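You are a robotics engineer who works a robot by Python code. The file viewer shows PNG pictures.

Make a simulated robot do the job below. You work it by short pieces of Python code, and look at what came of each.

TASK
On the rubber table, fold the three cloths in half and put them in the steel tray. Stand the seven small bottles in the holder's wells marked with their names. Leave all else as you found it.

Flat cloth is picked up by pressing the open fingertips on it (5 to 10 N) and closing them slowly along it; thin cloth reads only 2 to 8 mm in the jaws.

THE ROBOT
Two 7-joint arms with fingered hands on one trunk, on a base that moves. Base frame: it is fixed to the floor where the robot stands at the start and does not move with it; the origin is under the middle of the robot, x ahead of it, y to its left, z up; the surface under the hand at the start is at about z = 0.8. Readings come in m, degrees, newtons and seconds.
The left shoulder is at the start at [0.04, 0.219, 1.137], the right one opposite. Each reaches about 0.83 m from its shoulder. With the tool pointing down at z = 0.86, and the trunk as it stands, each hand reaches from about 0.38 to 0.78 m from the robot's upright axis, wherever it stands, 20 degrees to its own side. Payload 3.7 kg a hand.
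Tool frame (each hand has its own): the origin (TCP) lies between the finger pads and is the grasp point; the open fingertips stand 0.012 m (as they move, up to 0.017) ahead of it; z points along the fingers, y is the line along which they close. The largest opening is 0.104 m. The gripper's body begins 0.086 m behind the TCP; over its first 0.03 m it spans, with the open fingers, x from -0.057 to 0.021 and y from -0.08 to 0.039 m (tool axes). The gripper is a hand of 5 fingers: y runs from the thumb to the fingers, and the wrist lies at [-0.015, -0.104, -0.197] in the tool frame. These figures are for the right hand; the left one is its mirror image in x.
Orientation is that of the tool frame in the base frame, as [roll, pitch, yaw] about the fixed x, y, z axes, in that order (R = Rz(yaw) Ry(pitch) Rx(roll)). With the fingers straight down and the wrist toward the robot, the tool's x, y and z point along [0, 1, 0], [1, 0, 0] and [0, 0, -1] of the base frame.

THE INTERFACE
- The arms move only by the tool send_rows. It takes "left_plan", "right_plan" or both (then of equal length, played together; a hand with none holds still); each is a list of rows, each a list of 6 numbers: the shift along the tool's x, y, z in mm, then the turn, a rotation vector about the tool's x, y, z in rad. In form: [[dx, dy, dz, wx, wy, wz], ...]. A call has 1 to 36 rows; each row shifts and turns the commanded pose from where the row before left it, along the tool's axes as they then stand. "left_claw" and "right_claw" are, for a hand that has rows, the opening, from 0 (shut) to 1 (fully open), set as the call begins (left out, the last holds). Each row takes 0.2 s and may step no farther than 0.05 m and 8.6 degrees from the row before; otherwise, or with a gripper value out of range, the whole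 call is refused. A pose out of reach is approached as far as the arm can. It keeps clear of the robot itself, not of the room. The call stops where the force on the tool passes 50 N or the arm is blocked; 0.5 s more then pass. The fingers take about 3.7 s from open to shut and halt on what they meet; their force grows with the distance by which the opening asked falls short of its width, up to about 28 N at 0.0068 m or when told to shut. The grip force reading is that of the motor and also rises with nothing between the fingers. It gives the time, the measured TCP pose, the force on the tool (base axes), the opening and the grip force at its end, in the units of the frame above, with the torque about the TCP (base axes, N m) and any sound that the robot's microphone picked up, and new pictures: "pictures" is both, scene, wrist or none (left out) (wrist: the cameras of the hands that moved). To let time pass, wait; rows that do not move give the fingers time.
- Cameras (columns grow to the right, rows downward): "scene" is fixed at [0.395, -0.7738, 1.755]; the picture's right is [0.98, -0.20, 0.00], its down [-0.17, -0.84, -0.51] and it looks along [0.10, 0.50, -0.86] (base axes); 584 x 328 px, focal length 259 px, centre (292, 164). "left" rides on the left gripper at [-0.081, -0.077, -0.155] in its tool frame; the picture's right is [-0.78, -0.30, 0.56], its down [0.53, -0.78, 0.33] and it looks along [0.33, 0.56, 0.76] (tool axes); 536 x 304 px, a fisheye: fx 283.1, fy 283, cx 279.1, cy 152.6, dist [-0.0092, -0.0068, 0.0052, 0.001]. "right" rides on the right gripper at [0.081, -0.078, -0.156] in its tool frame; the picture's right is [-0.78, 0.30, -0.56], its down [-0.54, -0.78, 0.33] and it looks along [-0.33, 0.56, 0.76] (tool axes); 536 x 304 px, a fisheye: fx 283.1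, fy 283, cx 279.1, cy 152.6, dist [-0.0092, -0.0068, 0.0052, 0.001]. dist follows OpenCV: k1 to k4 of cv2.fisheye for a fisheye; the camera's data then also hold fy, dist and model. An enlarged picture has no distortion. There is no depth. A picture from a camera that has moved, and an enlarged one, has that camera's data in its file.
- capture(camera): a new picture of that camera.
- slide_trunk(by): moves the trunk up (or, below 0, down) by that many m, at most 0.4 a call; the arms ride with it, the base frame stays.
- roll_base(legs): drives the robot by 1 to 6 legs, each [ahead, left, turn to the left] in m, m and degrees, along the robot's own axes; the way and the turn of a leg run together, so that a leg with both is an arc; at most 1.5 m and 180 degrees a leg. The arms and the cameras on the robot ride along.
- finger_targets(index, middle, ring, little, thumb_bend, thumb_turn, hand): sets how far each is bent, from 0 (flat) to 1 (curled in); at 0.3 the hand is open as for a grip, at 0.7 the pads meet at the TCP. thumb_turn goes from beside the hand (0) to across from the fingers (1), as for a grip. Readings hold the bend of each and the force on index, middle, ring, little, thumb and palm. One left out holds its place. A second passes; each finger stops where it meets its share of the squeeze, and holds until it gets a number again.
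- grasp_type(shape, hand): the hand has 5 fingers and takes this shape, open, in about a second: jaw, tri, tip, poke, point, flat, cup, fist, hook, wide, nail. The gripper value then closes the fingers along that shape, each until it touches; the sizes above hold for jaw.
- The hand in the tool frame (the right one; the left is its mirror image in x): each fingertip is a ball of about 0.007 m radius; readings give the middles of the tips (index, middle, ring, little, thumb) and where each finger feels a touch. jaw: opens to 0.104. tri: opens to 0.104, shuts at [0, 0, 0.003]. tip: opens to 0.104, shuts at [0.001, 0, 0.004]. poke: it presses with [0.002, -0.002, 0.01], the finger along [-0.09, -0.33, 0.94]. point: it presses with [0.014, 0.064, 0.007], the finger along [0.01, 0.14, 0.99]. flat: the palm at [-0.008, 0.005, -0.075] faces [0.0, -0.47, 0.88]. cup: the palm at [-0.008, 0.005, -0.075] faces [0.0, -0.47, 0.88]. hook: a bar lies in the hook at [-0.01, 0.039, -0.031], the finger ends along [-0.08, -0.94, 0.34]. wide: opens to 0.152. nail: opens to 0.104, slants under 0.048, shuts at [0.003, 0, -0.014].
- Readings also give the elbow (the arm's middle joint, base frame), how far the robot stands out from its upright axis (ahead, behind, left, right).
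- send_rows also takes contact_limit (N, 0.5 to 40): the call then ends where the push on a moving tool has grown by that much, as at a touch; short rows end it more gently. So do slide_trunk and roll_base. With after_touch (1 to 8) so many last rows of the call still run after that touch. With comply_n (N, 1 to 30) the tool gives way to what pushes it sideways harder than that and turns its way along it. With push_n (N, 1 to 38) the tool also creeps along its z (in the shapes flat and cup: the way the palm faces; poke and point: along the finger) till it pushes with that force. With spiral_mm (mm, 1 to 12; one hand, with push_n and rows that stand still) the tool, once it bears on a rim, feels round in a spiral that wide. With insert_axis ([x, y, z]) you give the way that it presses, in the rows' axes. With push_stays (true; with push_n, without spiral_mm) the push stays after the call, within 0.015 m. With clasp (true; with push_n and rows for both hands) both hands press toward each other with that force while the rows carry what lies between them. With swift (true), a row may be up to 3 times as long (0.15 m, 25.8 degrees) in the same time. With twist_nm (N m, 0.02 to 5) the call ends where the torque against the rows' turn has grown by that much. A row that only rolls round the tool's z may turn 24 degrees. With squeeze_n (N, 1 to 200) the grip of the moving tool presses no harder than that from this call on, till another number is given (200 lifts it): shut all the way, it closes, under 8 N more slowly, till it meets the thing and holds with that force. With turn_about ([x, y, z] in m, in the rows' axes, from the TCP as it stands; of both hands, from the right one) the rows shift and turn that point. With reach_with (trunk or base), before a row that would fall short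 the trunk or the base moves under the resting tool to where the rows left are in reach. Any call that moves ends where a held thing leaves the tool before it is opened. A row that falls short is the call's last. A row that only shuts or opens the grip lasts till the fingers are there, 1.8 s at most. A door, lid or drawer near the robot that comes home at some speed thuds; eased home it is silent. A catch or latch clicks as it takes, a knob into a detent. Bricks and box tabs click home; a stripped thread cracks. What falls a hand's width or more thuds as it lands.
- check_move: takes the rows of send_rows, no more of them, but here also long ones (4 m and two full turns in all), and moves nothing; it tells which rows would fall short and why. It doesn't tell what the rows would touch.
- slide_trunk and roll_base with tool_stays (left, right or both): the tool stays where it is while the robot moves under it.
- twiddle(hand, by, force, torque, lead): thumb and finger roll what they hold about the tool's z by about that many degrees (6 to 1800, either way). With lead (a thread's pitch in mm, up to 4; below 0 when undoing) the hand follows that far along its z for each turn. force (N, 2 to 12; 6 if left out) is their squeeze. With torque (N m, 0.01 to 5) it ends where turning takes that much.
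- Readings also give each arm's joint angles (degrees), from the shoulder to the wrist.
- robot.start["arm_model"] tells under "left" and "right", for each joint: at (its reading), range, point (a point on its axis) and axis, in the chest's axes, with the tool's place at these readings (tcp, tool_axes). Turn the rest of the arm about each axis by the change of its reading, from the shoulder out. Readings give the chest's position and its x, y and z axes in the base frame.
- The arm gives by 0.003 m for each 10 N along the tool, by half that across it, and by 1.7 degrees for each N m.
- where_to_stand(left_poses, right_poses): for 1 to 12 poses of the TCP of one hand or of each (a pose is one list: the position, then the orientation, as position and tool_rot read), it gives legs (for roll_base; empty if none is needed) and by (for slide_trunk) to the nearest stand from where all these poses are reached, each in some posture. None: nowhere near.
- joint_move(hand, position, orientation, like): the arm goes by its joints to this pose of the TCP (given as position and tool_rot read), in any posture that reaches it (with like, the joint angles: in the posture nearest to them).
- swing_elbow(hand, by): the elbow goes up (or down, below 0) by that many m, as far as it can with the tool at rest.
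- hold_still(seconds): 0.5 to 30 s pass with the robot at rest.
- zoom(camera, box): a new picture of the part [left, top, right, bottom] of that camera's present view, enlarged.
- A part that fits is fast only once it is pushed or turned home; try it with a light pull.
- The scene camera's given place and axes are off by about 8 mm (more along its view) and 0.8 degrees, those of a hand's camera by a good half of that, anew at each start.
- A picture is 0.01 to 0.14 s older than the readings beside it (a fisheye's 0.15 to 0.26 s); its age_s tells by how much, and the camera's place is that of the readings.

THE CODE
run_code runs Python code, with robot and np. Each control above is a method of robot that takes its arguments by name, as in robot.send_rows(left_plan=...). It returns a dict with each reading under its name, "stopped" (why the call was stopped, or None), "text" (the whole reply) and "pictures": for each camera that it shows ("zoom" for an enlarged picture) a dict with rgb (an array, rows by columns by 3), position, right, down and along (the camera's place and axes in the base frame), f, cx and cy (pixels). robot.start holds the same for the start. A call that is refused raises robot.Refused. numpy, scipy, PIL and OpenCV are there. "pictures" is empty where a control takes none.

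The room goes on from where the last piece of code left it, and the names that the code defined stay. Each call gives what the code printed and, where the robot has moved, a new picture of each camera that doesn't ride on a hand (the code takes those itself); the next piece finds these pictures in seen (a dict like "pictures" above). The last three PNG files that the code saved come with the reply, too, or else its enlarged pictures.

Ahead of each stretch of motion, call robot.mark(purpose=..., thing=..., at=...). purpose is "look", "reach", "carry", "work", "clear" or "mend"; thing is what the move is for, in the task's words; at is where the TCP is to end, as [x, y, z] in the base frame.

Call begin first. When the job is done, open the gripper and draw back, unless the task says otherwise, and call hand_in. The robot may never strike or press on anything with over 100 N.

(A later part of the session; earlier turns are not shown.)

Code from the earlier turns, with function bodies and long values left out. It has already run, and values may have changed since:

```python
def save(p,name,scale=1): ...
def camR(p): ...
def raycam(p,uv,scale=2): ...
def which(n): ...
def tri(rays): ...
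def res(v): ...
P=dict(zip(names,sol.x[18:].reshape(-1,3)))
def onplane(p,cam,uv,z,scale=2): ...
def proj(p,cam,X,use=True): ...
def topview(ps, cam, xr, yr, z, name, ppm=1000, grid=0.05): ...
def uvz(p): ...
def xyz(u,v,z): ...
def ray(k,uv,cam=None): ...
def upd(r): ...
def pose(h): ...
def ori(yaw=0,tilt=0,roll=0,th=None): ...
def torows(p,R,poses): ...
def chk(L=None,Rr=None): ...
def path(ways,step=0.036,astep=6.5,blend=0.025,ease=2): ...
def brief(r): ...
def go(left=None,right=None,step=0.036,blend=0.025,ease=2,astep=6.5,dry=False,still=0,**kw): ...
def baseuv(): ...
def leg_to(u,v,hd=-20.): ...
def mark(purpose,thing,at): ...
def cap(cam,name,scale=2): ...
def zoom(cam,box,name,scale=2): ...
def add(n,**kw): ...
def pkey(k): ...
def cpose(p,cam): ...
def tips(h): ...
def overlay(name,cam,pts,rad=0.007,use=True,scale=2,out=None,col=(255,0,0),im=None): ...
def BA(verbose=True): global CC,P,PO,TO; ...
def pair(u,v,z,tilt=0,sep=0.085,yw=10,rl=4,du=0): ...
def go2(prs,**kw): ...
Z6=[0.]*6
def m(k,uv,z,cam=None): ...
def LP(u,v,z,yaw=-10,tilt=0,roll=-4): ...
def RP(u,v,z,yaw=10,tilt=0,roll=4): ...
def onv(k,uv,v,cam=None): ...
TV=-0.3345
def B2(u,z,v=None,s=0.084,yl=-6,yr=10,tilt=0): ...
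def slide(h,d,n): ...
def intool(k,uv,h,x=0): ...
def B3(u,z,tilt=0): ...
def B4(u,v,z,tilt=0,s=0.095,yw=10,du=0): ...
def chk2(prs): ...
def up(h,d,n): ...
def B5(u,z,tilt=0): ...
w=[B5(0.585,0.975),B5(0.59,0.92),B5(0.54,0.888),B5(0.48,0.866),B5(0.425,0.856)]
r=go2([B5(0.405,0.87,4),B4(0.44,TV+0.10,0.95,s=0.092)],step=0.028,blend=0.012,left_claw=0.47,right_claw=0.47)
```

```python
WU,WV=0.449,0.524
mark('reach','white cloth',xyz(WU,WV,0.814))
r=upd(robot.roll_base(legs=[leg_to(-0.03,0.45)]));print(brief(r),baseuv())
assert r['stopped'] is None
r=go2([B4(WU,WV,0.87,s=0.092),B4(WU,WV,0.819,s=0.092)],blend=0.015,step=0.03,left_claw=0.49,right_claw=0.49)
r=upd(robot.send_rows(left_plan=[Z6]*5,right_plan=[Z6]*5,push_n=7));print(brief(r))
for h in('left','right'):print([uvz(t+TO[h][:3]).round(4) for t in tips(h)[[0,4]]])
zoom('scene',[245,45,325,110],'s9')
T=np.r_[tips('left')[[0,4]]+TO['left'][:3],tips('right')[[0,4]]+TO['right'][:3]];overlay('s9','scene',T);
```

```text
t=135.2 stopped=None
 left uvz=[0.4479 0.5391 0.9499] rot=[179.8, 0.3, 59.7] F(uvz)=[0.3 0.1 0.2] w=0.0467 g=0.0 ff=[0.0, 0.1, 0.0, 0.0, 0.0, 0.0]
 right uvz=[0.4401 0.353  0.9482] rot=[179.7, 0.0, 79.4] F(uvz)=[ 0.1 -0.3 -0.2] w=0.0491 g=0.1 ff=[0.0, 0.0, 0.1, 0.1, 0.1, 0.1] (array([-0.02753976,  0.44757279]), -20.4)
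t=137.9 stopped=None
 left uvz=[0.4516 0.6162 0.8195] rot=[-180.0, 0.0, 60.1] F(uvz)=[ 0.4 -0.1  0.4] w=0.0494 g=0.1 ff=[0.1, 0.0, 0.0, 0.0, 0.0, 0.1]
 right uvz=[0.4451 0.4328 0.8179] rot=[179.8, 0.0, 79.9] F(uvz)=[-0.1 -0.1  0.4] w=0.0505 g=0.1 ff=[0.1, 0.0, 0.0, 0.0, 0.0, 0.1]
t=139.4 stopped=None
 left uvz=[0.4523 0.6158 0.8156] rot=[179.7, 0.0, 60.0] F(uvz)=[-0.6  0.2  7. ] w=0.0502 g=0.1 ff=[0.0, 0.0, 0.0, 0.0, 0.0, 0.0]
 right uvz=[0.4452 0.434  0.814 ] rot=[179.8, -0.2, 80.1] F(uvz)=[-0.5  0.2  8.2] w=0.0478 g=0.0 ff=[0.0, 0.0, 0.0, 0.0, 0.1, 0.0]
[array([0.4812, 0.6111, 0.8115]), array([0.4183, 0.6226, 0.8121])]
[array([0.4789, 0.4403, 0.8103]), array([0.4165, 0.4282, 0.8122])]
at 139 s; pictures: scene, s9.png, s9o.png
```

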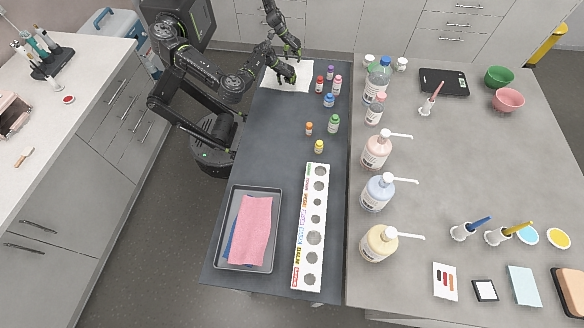

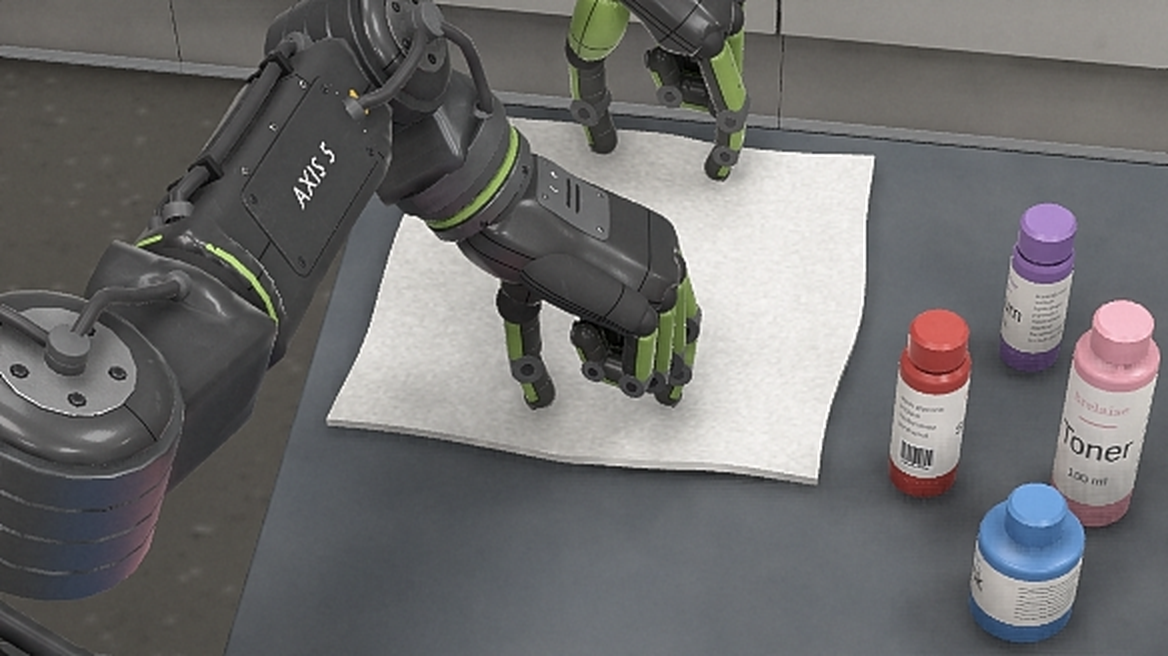

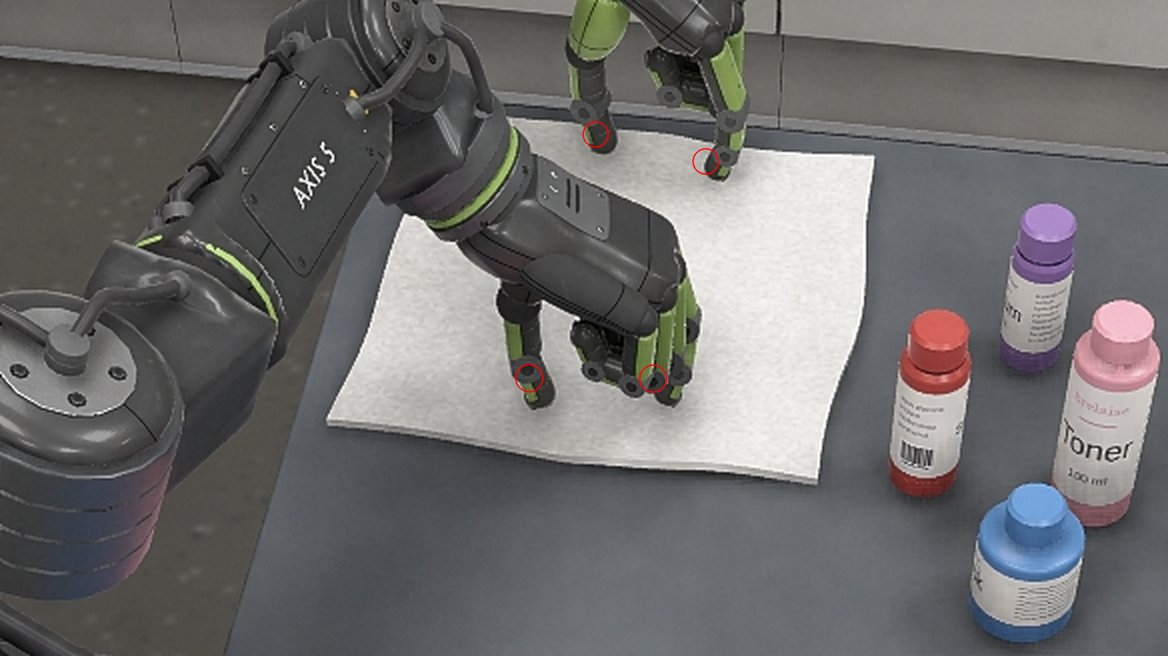

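```python
mark('work','white cloth',xyz(0.47,0.42,0.978))
r=upd(robot.send_rows(left_plan=[Z6]*2,right_plan=[Z6]*2,push_n=7,left_claw=0.0,right_claw=0.0,squeeze_n=15));print(brief(r))
for h in('left','right'):print([uvz(t+TO[h][:3]).round(4) for t in tips(h)[[0,4]]])
zoom('scene',[245,45,325,110],'s9');zoom('left',[410,0,536,70],'l9');zoom('right',[20,0,150,80],'r9')
```

```text
t=141.3 stopped=None
 left uvz=[0.4508 0.6151 0.8133] rot=[-179.9, 0.1, 60.0] F(uvz)=[-1.6 -1.4  3.9] w=0.0208 g=14.7 ff=[0.0, 0.1, 0.0, 0.0, 0.0, 0.0]
 right uvz=[0.4448 0.4336 0.8122] rot=[180.0, -0.1, 80.0] F(uvz)=[-2.3 -0.1  5.2] w=0.0175 g=14.7 ff=[0.1, 0.1, 0.1, 0.0, 0.1, 0.0]
[array([0.4553, 0.6129, 0.812 ]), array([0.4376, 0.6177, 0.8128])]
[array([0.4486, 0.4367, 0.8144]), array([0.4306, 0.4315, 0.8127])]
at 142 s; pictures: scene, s9.png, l9.png, r9.png
```

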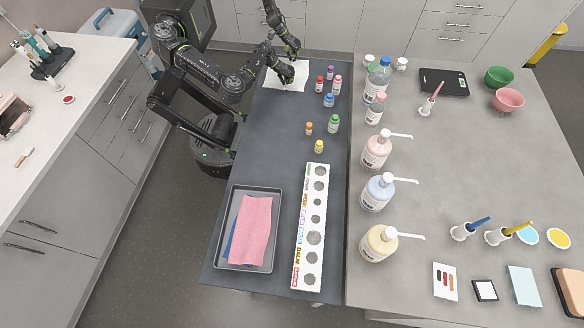

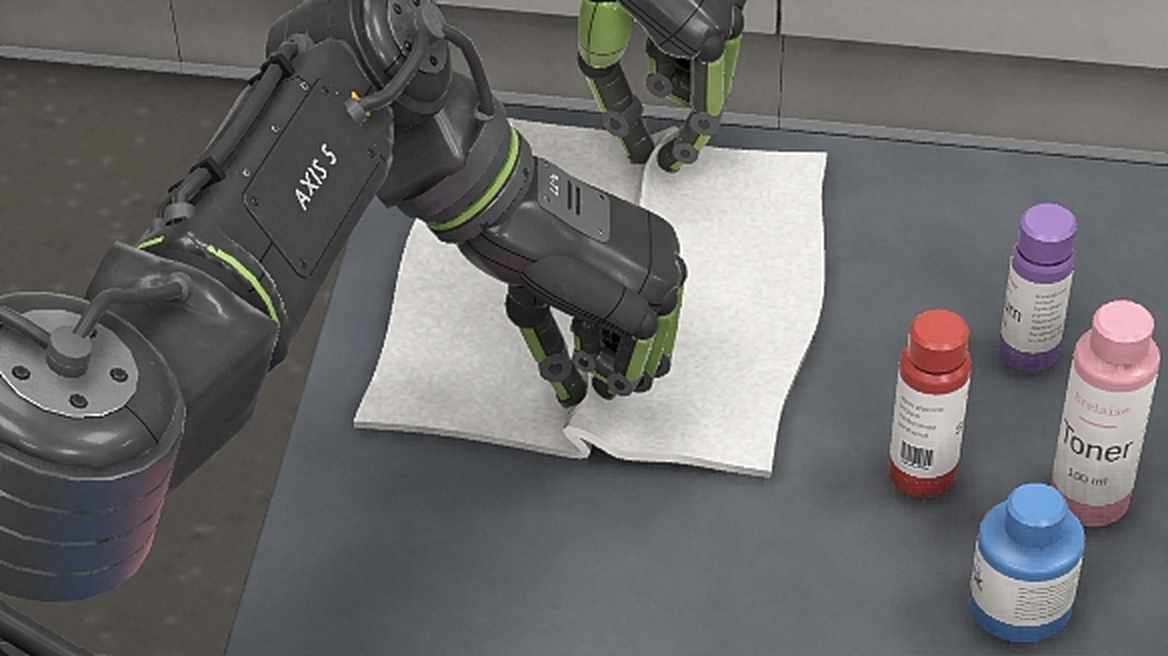

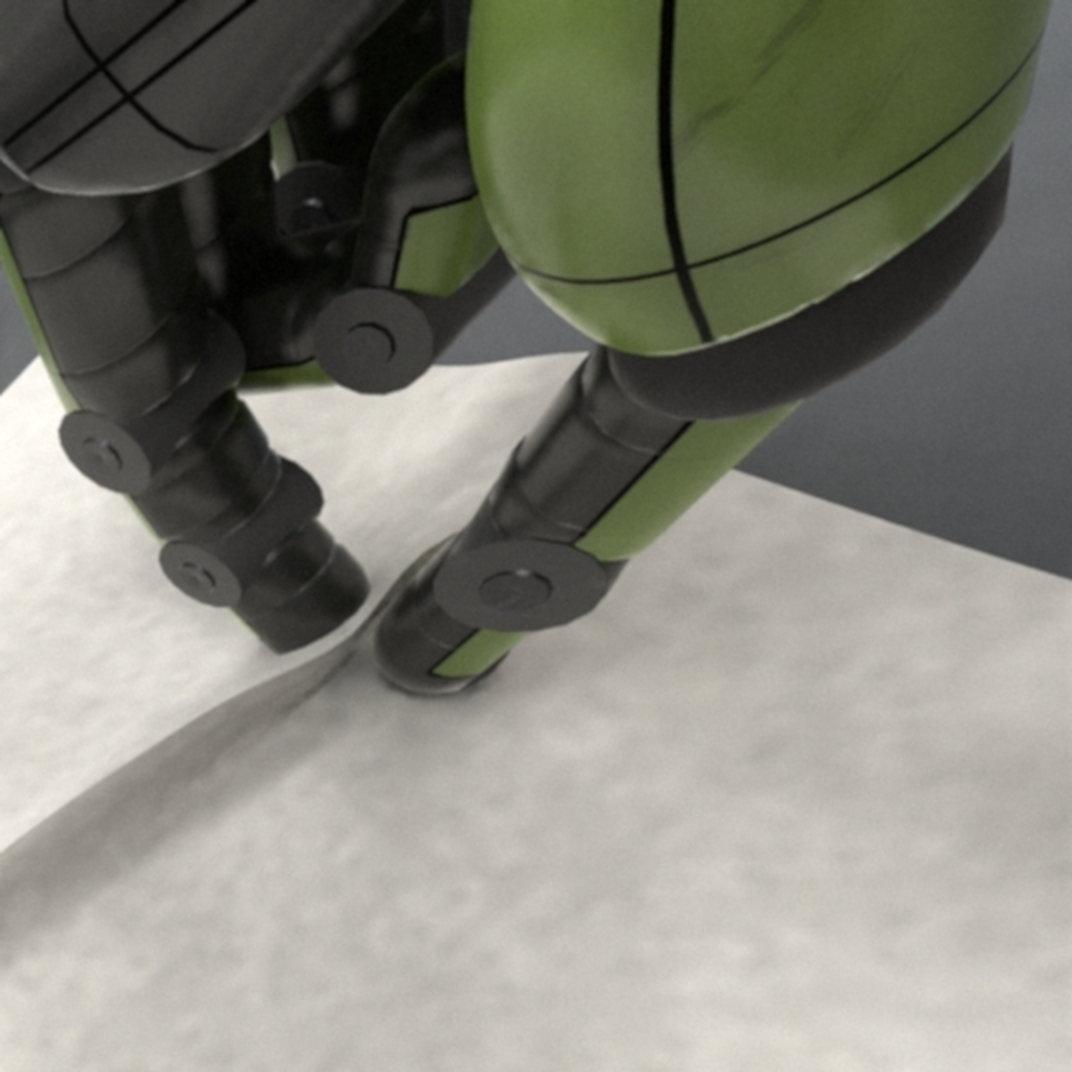

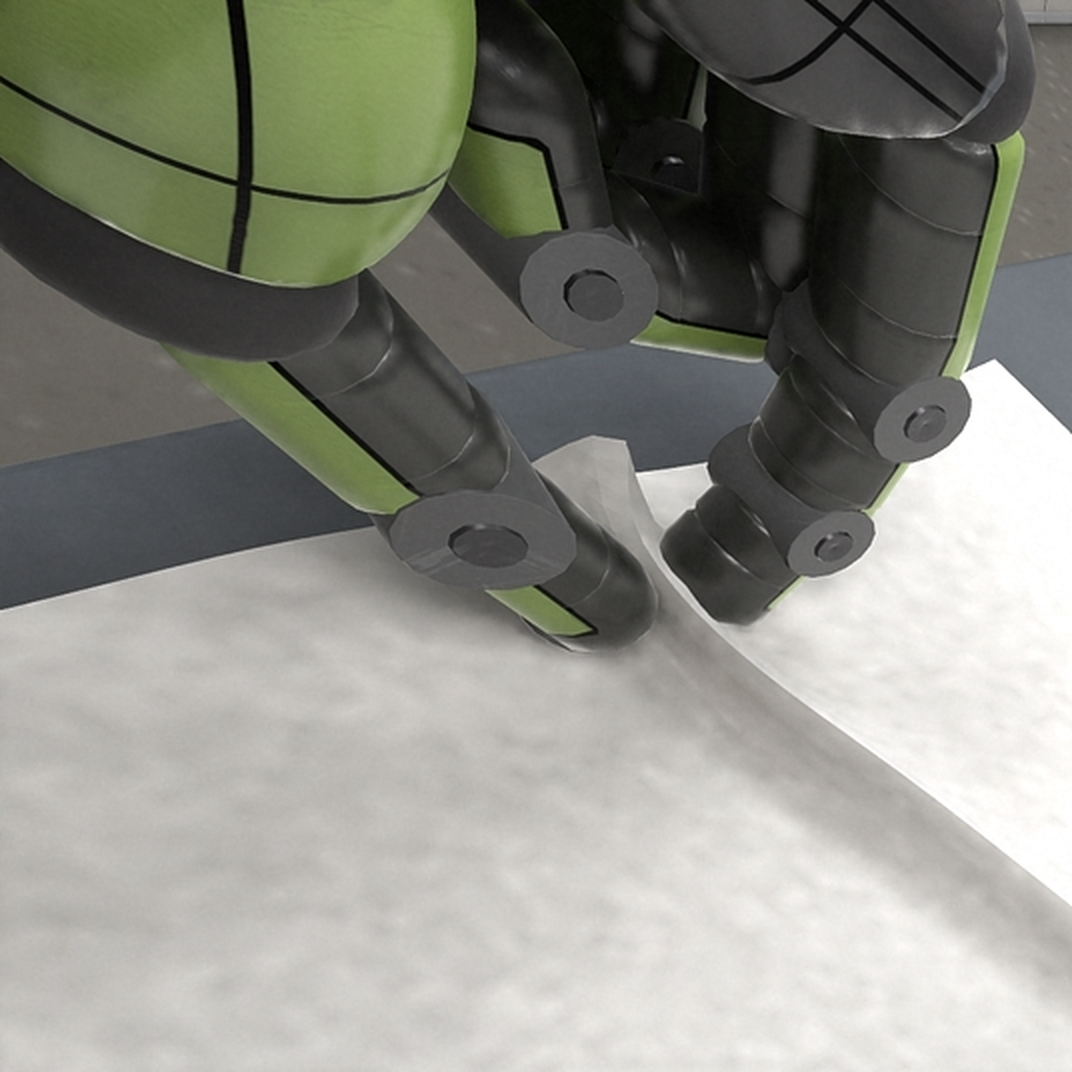

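```python
r=go2([B4(WU,WV,0.93,s=0.092),B4(0.455,WV-0.02,0.972,s=0.092,du=0.002),B4(0.475,0.36,0.98,s=0.092,du=0.002)],step=0.022,blend=0.015,ease=4)
zoom('scene',[245,45,325,125],'s9');cap('left','La');cap('right','Ra')
```

```text
t=146.7 stopped=None
 left uvz=[0.4756 0.4522 0.9792] rot=[179.9, 0.0, 60.2] F(uvz)=[ 0.3 -0.6 -0.4] w=0.0057 g=15.2 ff=[0.0, 0.1, 0.1, 0.0, 0.0, 0.0]
 right uvz=[0.4738 0.2676 0.9778] rot=[179.7, 0.1, 79.9] F(uvz)=[-0.1  0.7  0.2] w=0.0000 g=14.5 ff=[0.1, 0.1, 0.0, 0.1, 0.1, 0.0]
at 148 s; pictures: scene, s9.png, La.png, Ra.png
```

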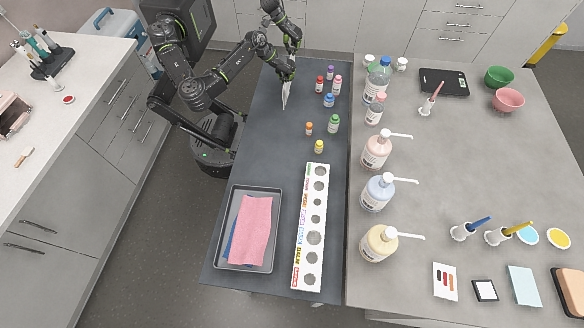

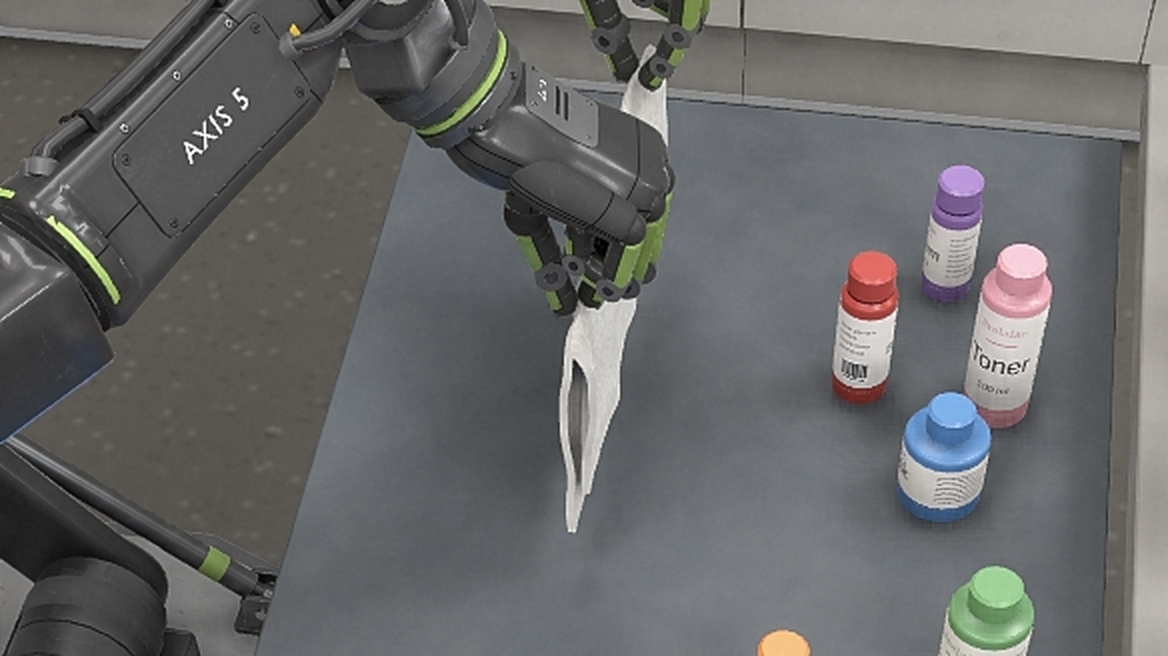

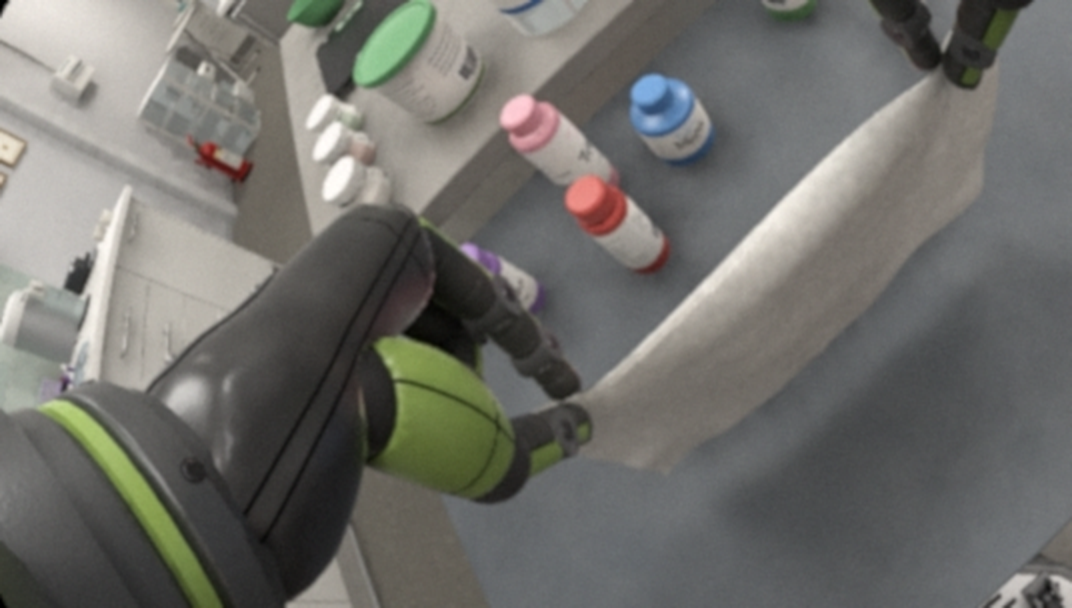

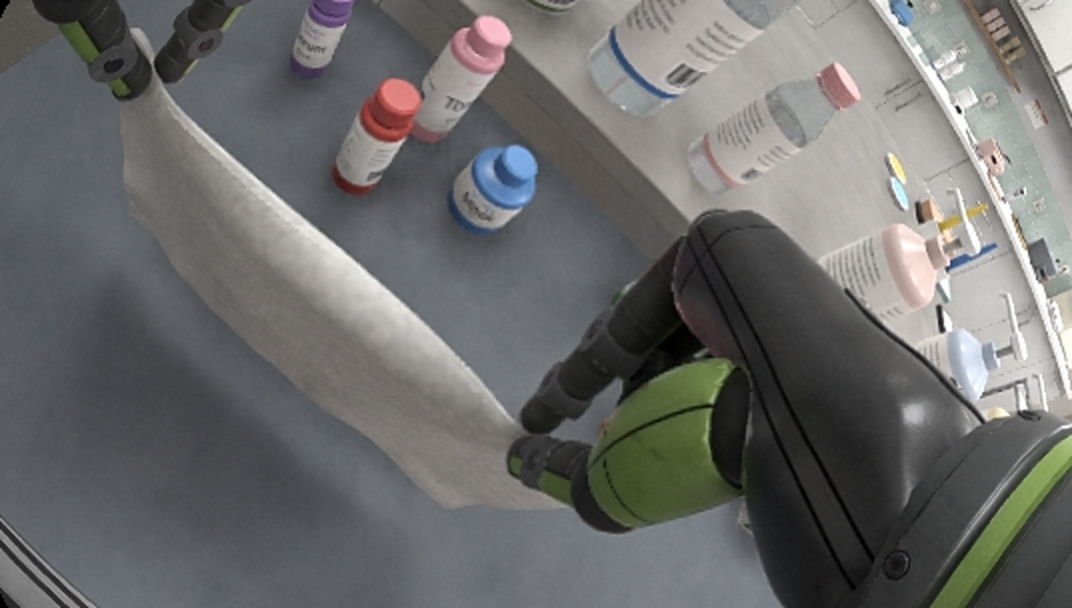

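```python
zoom('right',[130,0,290,130],'r6');zoom('left',[225,20,375,160],'l6')
mark('carry','white cloth',xyz(0.408,TV,0.855))
vb=baseuv()[0][1]+(TV-0.36)
r=upd(robot.roll_base(legs=[leg_to(-0.03,vb+0.003,-20.2)]));print(brief(r),baseuv())
assert r['stopped'] is None
r=go2([B5(0.585,0.98),B5(0.59,0.932),B5(0.54,0.897),B5(0.48,0.878),B5(0.425,0.866,3)],step=0.024,blend=0.014)
zoom('scene',[215,180,290,275],'s9');cap('left','La');cap('right','Ra')
```

```text
t=152.1 stopped=None
 left uvz=[ 0.4722 -0.2284  0.9789] rot=[-180.0, 0.0, 60.4] F(uvz)=[ 0.  -0.6 -0.1] w=0.0057 g=14.9 ff=[0.0, 0.1, 0.1, 0.0, 0.0, 0.0]
 right uvz=[ 0.4709 -0.4127  0.9778] rot=[179.7, 0.1, 80.2] F(uvz)=[-0.1  0.6 -0.1] w=0.0000 g=15.3 ff=[0.0, 0.1, 0.1, 0.0, 0.0, 0.1] (array([-0.02717653, -0.23379445]), -20.2)
t=156.3 stopped=None
 left uvz=[ 0.4255 -0.2444  0.8664] rot=[176.9, 0.0, 60.0] F(uvz)=[ 0.  -0.6  0.3] w=0.0057 g=15.1 ff=[0.0, 0.1, 0.0, 0.0, 0.0, 0.1]
 right uvz=[ 0.4242 -0.4283  0.8647] rot=[177.1, 0.1, 80.0] F(uvz)=[0.5 0.5 0.1] w=0.0000 g=15.2 ff=[0.0, 0.1, 0.0, 0.1, 0.0, 0.0]
at 156 s; pictures: scene, s9.png, La.png, Ra.png
```

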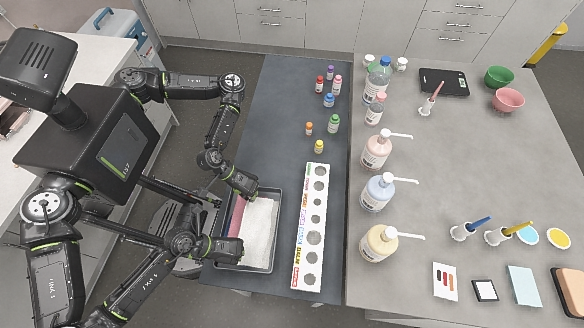

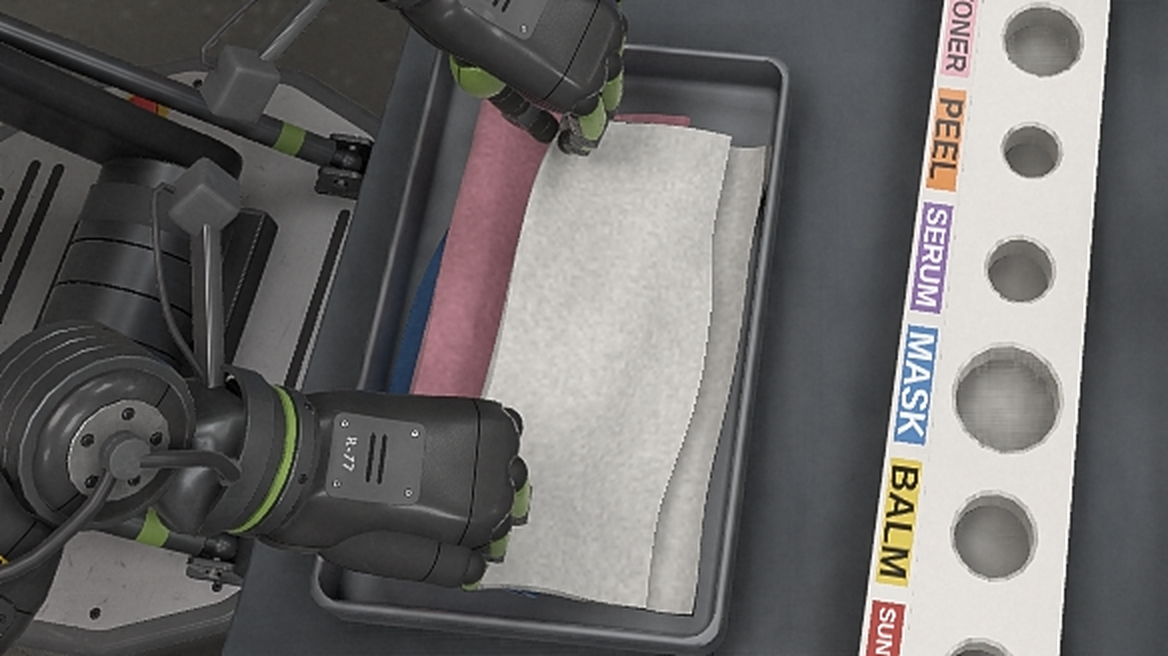

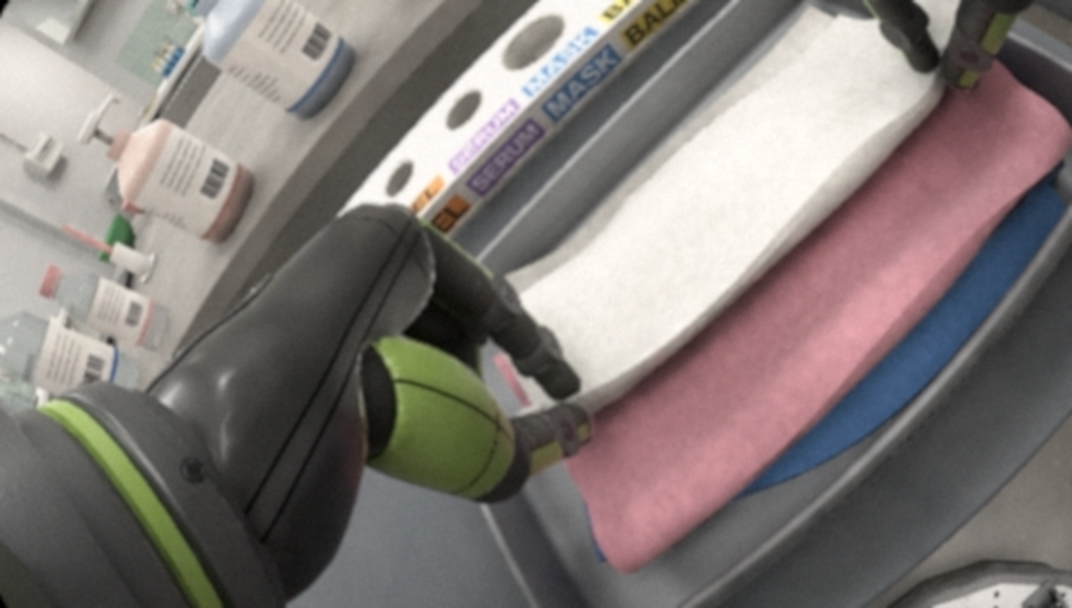

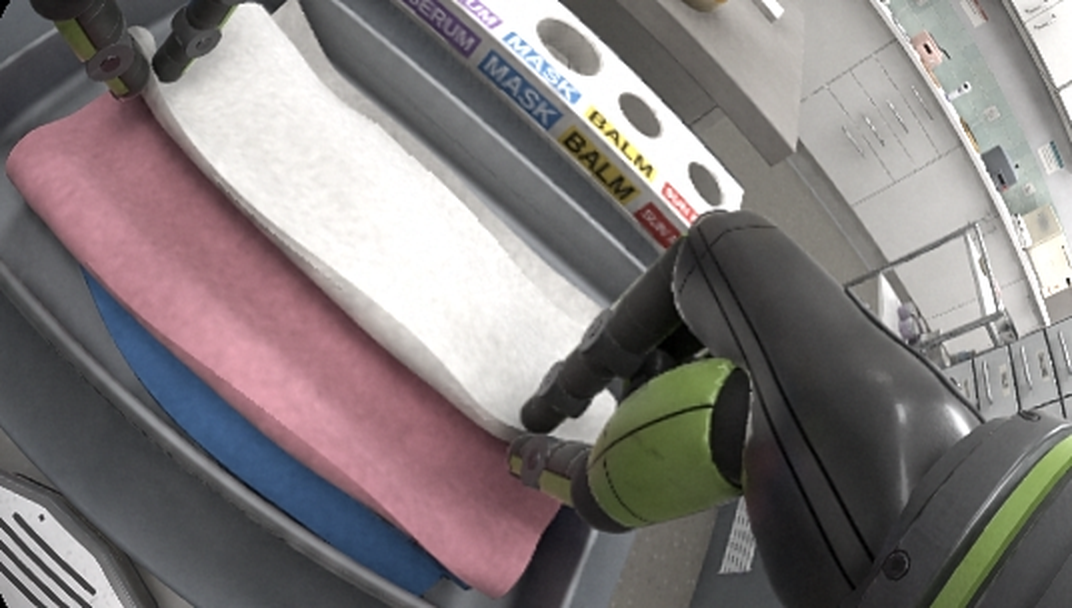

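```python
r=go2([B5(0.411,0.853,5)],step=0.009,ease=1)
mark('clear','white cloth',xyz(0.47,TV+0.2,0.97))
r=upd(robot.send_rows(left_plan=[Z6],right_plan=[Z6],left_claw=0.3,right_claw=0.3));print(brief(r))
r=go(left=[B5(0.407,0.885,3)[0],LP(0.48,0.0,0.975,-10,0,0)],right=[B5(0.407,0.885,3)[1],RP(0.48,-0.27,0.975,10,0,0)],step=0.032,blend=0.012,left_claw=0.55,right_claw=0.55)
zoom('scene',[215,180,290,275],'s9');zoom('scene',[225,243,275,275],'s8');cap('right','Ra')
```

```text
t=157.6 stopped=None
 left uvz=[ 0.4112 -0.2435  0.8533] rot=[175.0, -0.1, 60.0] F(uvz)=[ 0.9 -0.7  0.2] w=0.0057 g=14.8 ff=[0.0, 0.0, 0.0, 0.1, 0.0, 0.0]
 right uvz=[ 0.4092 -0.4272  0.852 ] rot=[174.9, -0.2, 79.8] F(uvz)=[0.6 0.7 1.2] w=0.0000 g=15.1 ff=[0.1, 0.0, 0.0, 0.0, 0.0, 0.0]
t=159.2 stopped=None
 left uvz=[ 0.4112 -0.2435  0.8532] rot=[175.1, -0.1, 59.9] F(uvz)=[ 0.8 -0.1  0.1] w=0.0324 g=0.0 ff=[0.0, 0.0, 0.0, 0.0, 0.0, 0.1]
 right uvz=[ 0.409  -0.4272  0.8518] rot=[174.9, -0.1, 79.8] F(uvz)=[0.6 0.2 0.3] w=0.0324 g=0.2 ff=[0.1, 0.0, 0.1, 0.0, 0.0, 0.0]
t=162.8 stopped=None
 left uvz=[4.819e-01 1.000e-04 9.749e-01] rot=[179.7, 0.1, 60.1] F(uvz)=[ 0.6 -0.1 -0.2] w=0.0570 g=0.1 ff=[0.0, 0.1, 0.1, 0.0, 0.1, 0.1]
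 right uvz=[ 0.4766 -0.2693  0.9737] rot=[179.8, 0.1, 80.3] F(uvz)=[ 0.2  0.1 -0.1] w=0.0564 g=0.1 ff=[0.0, 0.0, 0.0, 0.0, 0.1, 0.0]
at 163 s; pictures: scene, s9.png, s8.png, Ra.png
```

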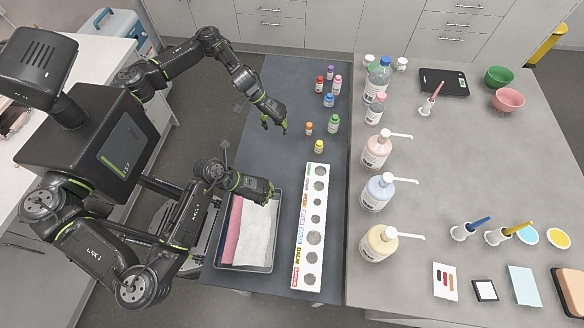

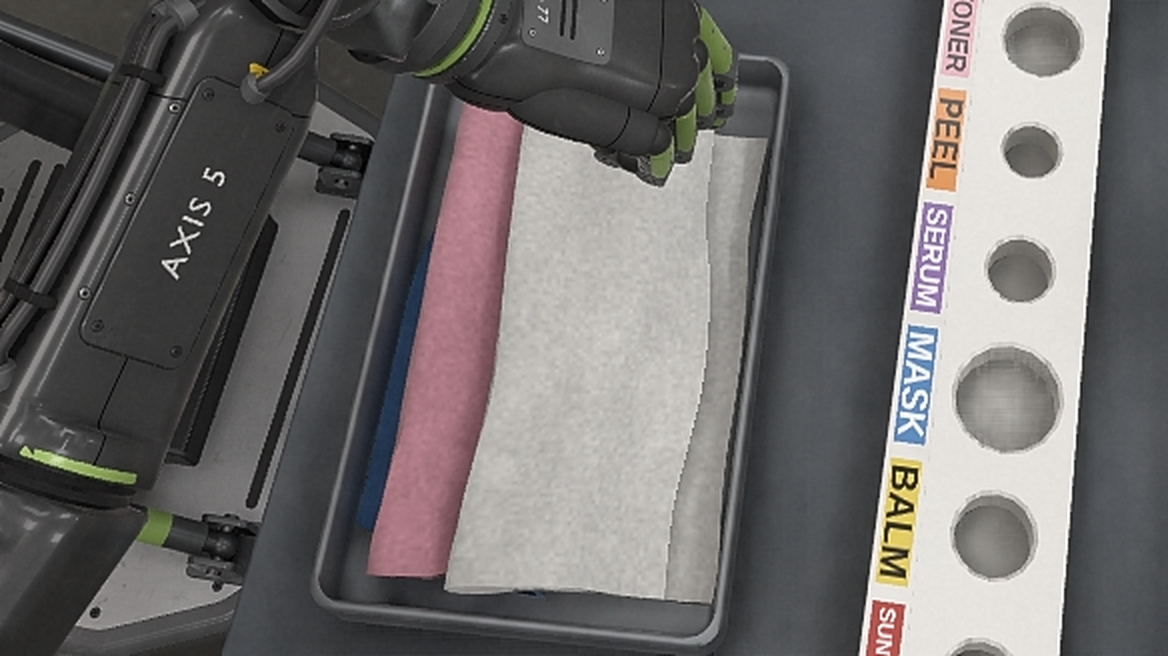

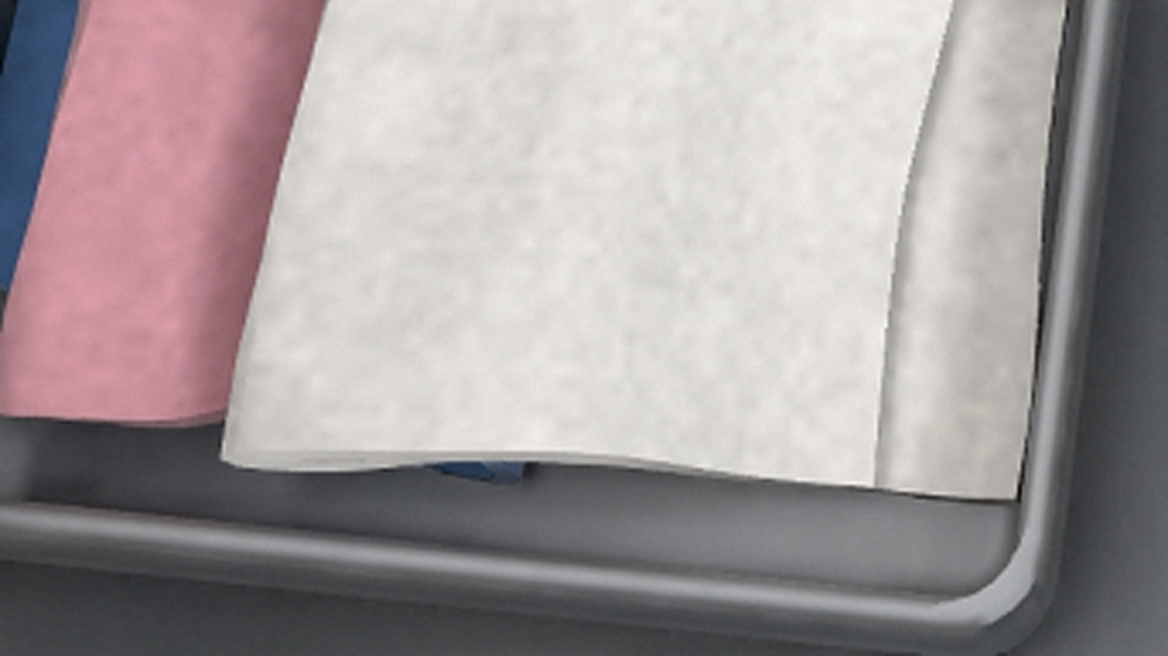

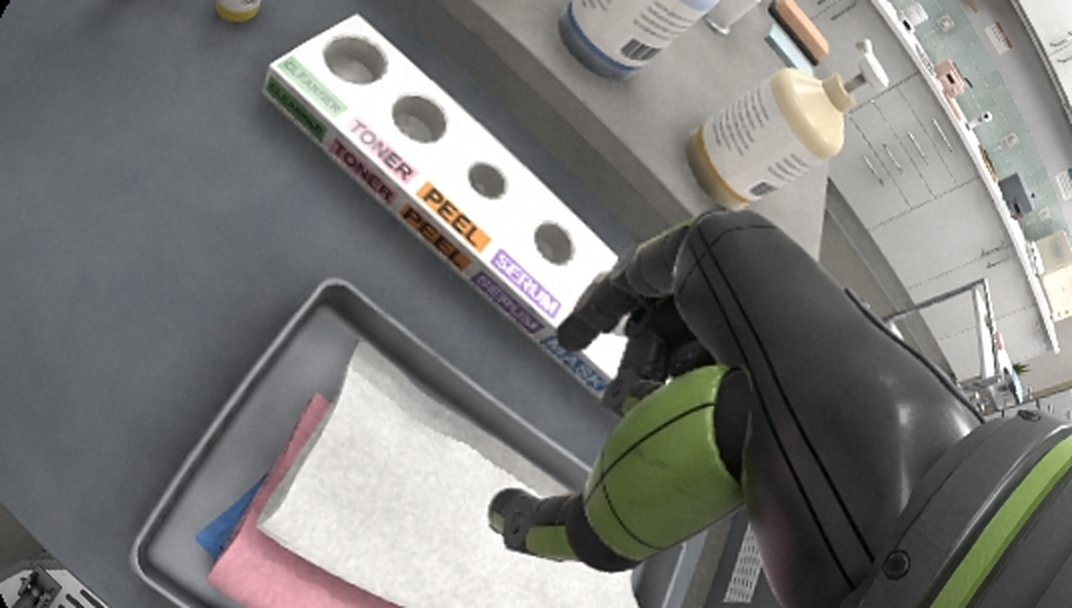

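```python
zoom('right',[70,140,250,304],'r9');zoom('left',[400,60,536,304],'l9');cap('left','La')
for n,uv,z in [('w topR',(666,600),.82),('w botR',(714,603),.805),('w foldR',(445,588),.828),('p foldR',(368,575),.815),('b botR',(360,525),.803),('b foldR',(543,595),.81)]: print(n,m('s9',uv,z,'scene'))
print('pink topL',m('Ra',(317,393),.82),'pink foldL',m('Ra',(208,578),.82),'blue L',m('Ra',(196,538),.803))
```

```text
w topR [ 0.527  -0.4645  0.82  ]
w botR [ 0.5491 -0.4601  0.805 ]
w foldR [ 0.4207 -0.477   0.828 ]
p foldR [ 0.3785 -0.4754  0.815 ]
b botR [ 0.3642 -0.4512  0.803 ]
b foldR [ 0.4653 -0.4703  0.81  ]
pink topL [ 0.4761 -0.2081  0.82  ] pink foldL [ 0.3574 -0.2205  0.82  ] blue L [ 0.3695 -0.204   0.803 ]
at 163 s; pictures: r9.png, l9.png, La.png
```

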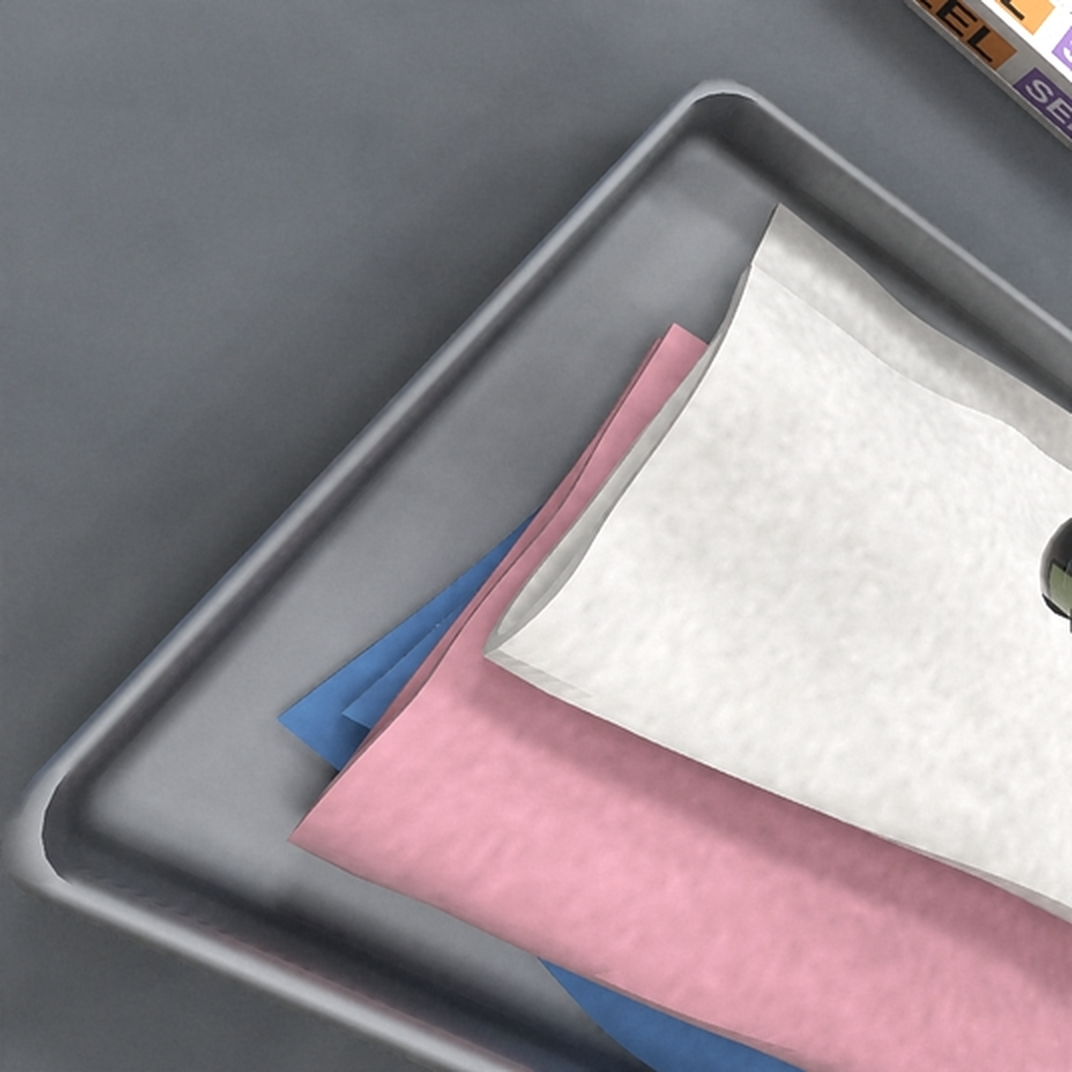

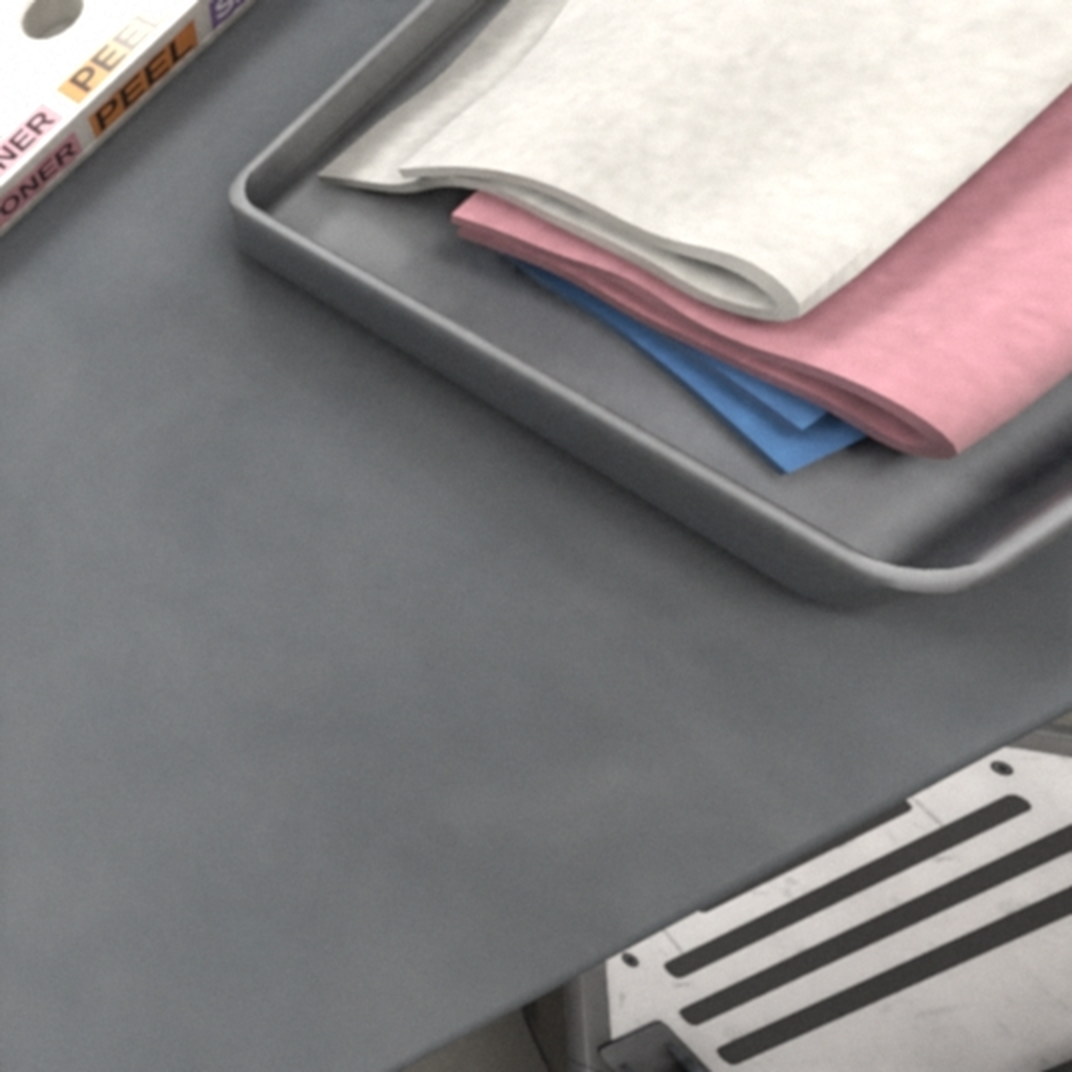

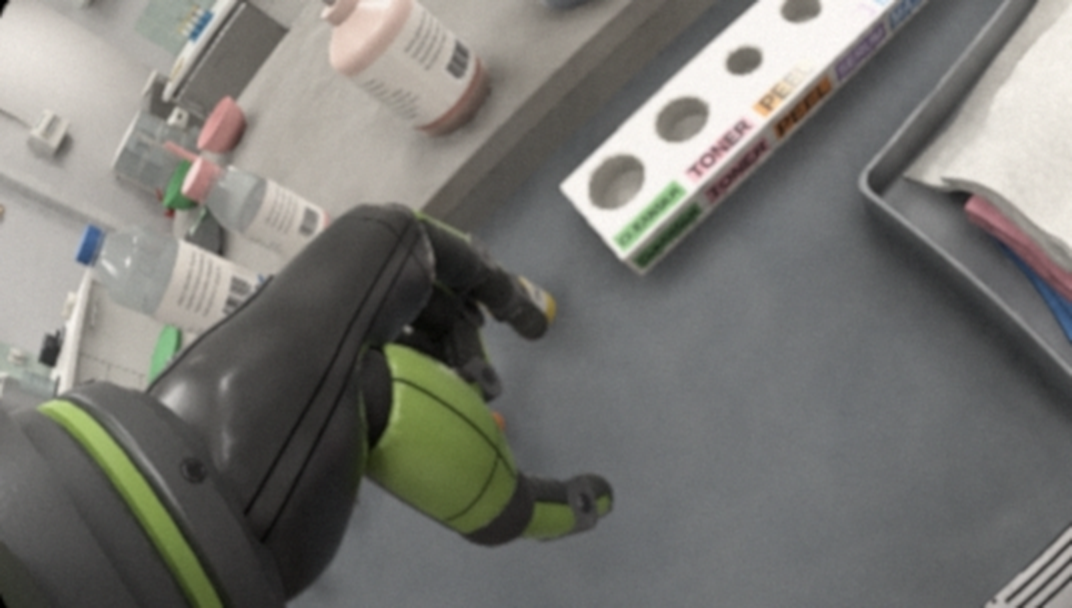

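```python
for n,a,b in [('w bot',(778,205),(318,177)),('w top',(751,263),(401,171)),('p top',(674,323),(452,216)),('b bot',(277,718),(788,473)),('b top',(342,715),(802,430))]:
    print(n,uvz(tri([ray('r9',a),ray('l9',b)])).round(4))
print('rim',m('s9',(727,590),.831,'scene'),m('s9',(781,100),.831,'scene'),m('s9',(322,570),.831,'scene'))
def wid(k,a,b,X):
    o,d1=ray(k,a);_,d2=ray(k,b);return np.linalg.norm(X-o)*np.arccos(d1@d2)
for n,k,a,b,c,d in [('green','b2',(637,150),(765,160),(670,105),(750,108)),('orange','b2',(349,300),(423,308),(356,200),(432,203)),('yellow','b2',(455,480),(563,490),(478,420),(558,424)),('red','b1',(477,290),(560,298),(491,212),(562,216)),('pink','b1',(684,255),(787,262),(707,202),(780,206)),('blue','b1',(571,470),(699,478),(607,420),(678,424)),('purple','b1',(607,165),(684,172),(622,86),(689,90))]:
    print(n,uvz(P[n]).round(4),'body %.4f'%wid(k,a,b,P[n]-[0,0,0.03]),'cap %.4f'%wid(k,c,d,P[n]))
for n,k,a,b,c,d in [('C','h1',(597,125),(716,131),(603,125),(711,131)),('T','h1',(588,262),(699,268),(594,262),(693,268)),('P','h1',(588,411),(669,415),(594,411),(664,415)),('S','h1',(566,571),(660,575),(572,571),(655,575)),('M','h2',(569,112),(717,120),(575,112),(711,120)),('B','h2',(567,297),(683,303),(573,297),(677,303)),('F','h2',(548,497),(663,503),(554,497),(657,503))]:
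    print(n,'outer %.4f inner %.4f'%(wid(k,a,b,P['well'+n]),wid(k,c,d,P['well'+n])))
```

```text
w bot [ 0.529  -0.2071  0.8042]
w top [ 0.5003 -0.2118  0.8298]
p top [ 0.477  -0.2076  0.8288]
b bot [ 0.3726 -0.2028  0.8063]
b top [ 0.3788 -0.212   0.8114]
rim [ 0.5566 -0.457   0.831 ] [ 0.537  -0.1986  0.831 ] [ 0.3601 -0.4787  0.831 ]
green [0.7107 0.1682 0.8976] body 0.0460 cap 0.0280
orange [0.6047 0.1334 0.867 ] body 0.0274 cap 0.0273
yellow [0.6585 0.0507 0.8573] body 0.0384 cap 0.0277
red [0.6217 0.4108 0.8875] body 0.0345 cap 0.0287
pink [0.7066 0.4067 0.9077] body 0.0414 cap 0.0287
blue [0.6787 0.3295 0.8623] body 0.0517 cap 0.0281
purple [0.6679 0.5093 0.8766] body 0.0333 cap 0.0282
C outer 0.0525 inner 0.0477
T outer 0.0474 inner 0.0423
P outer 0.0334 inner 0.0289
S outer 0.0374 inner 0.0331
M outer 0.0569 inner 0.0523
B outer 0.0429 inner 0.0385
F outer 0.0409 inner 0.0366
at 163 s; pictures: none, as the robot has not moved
```

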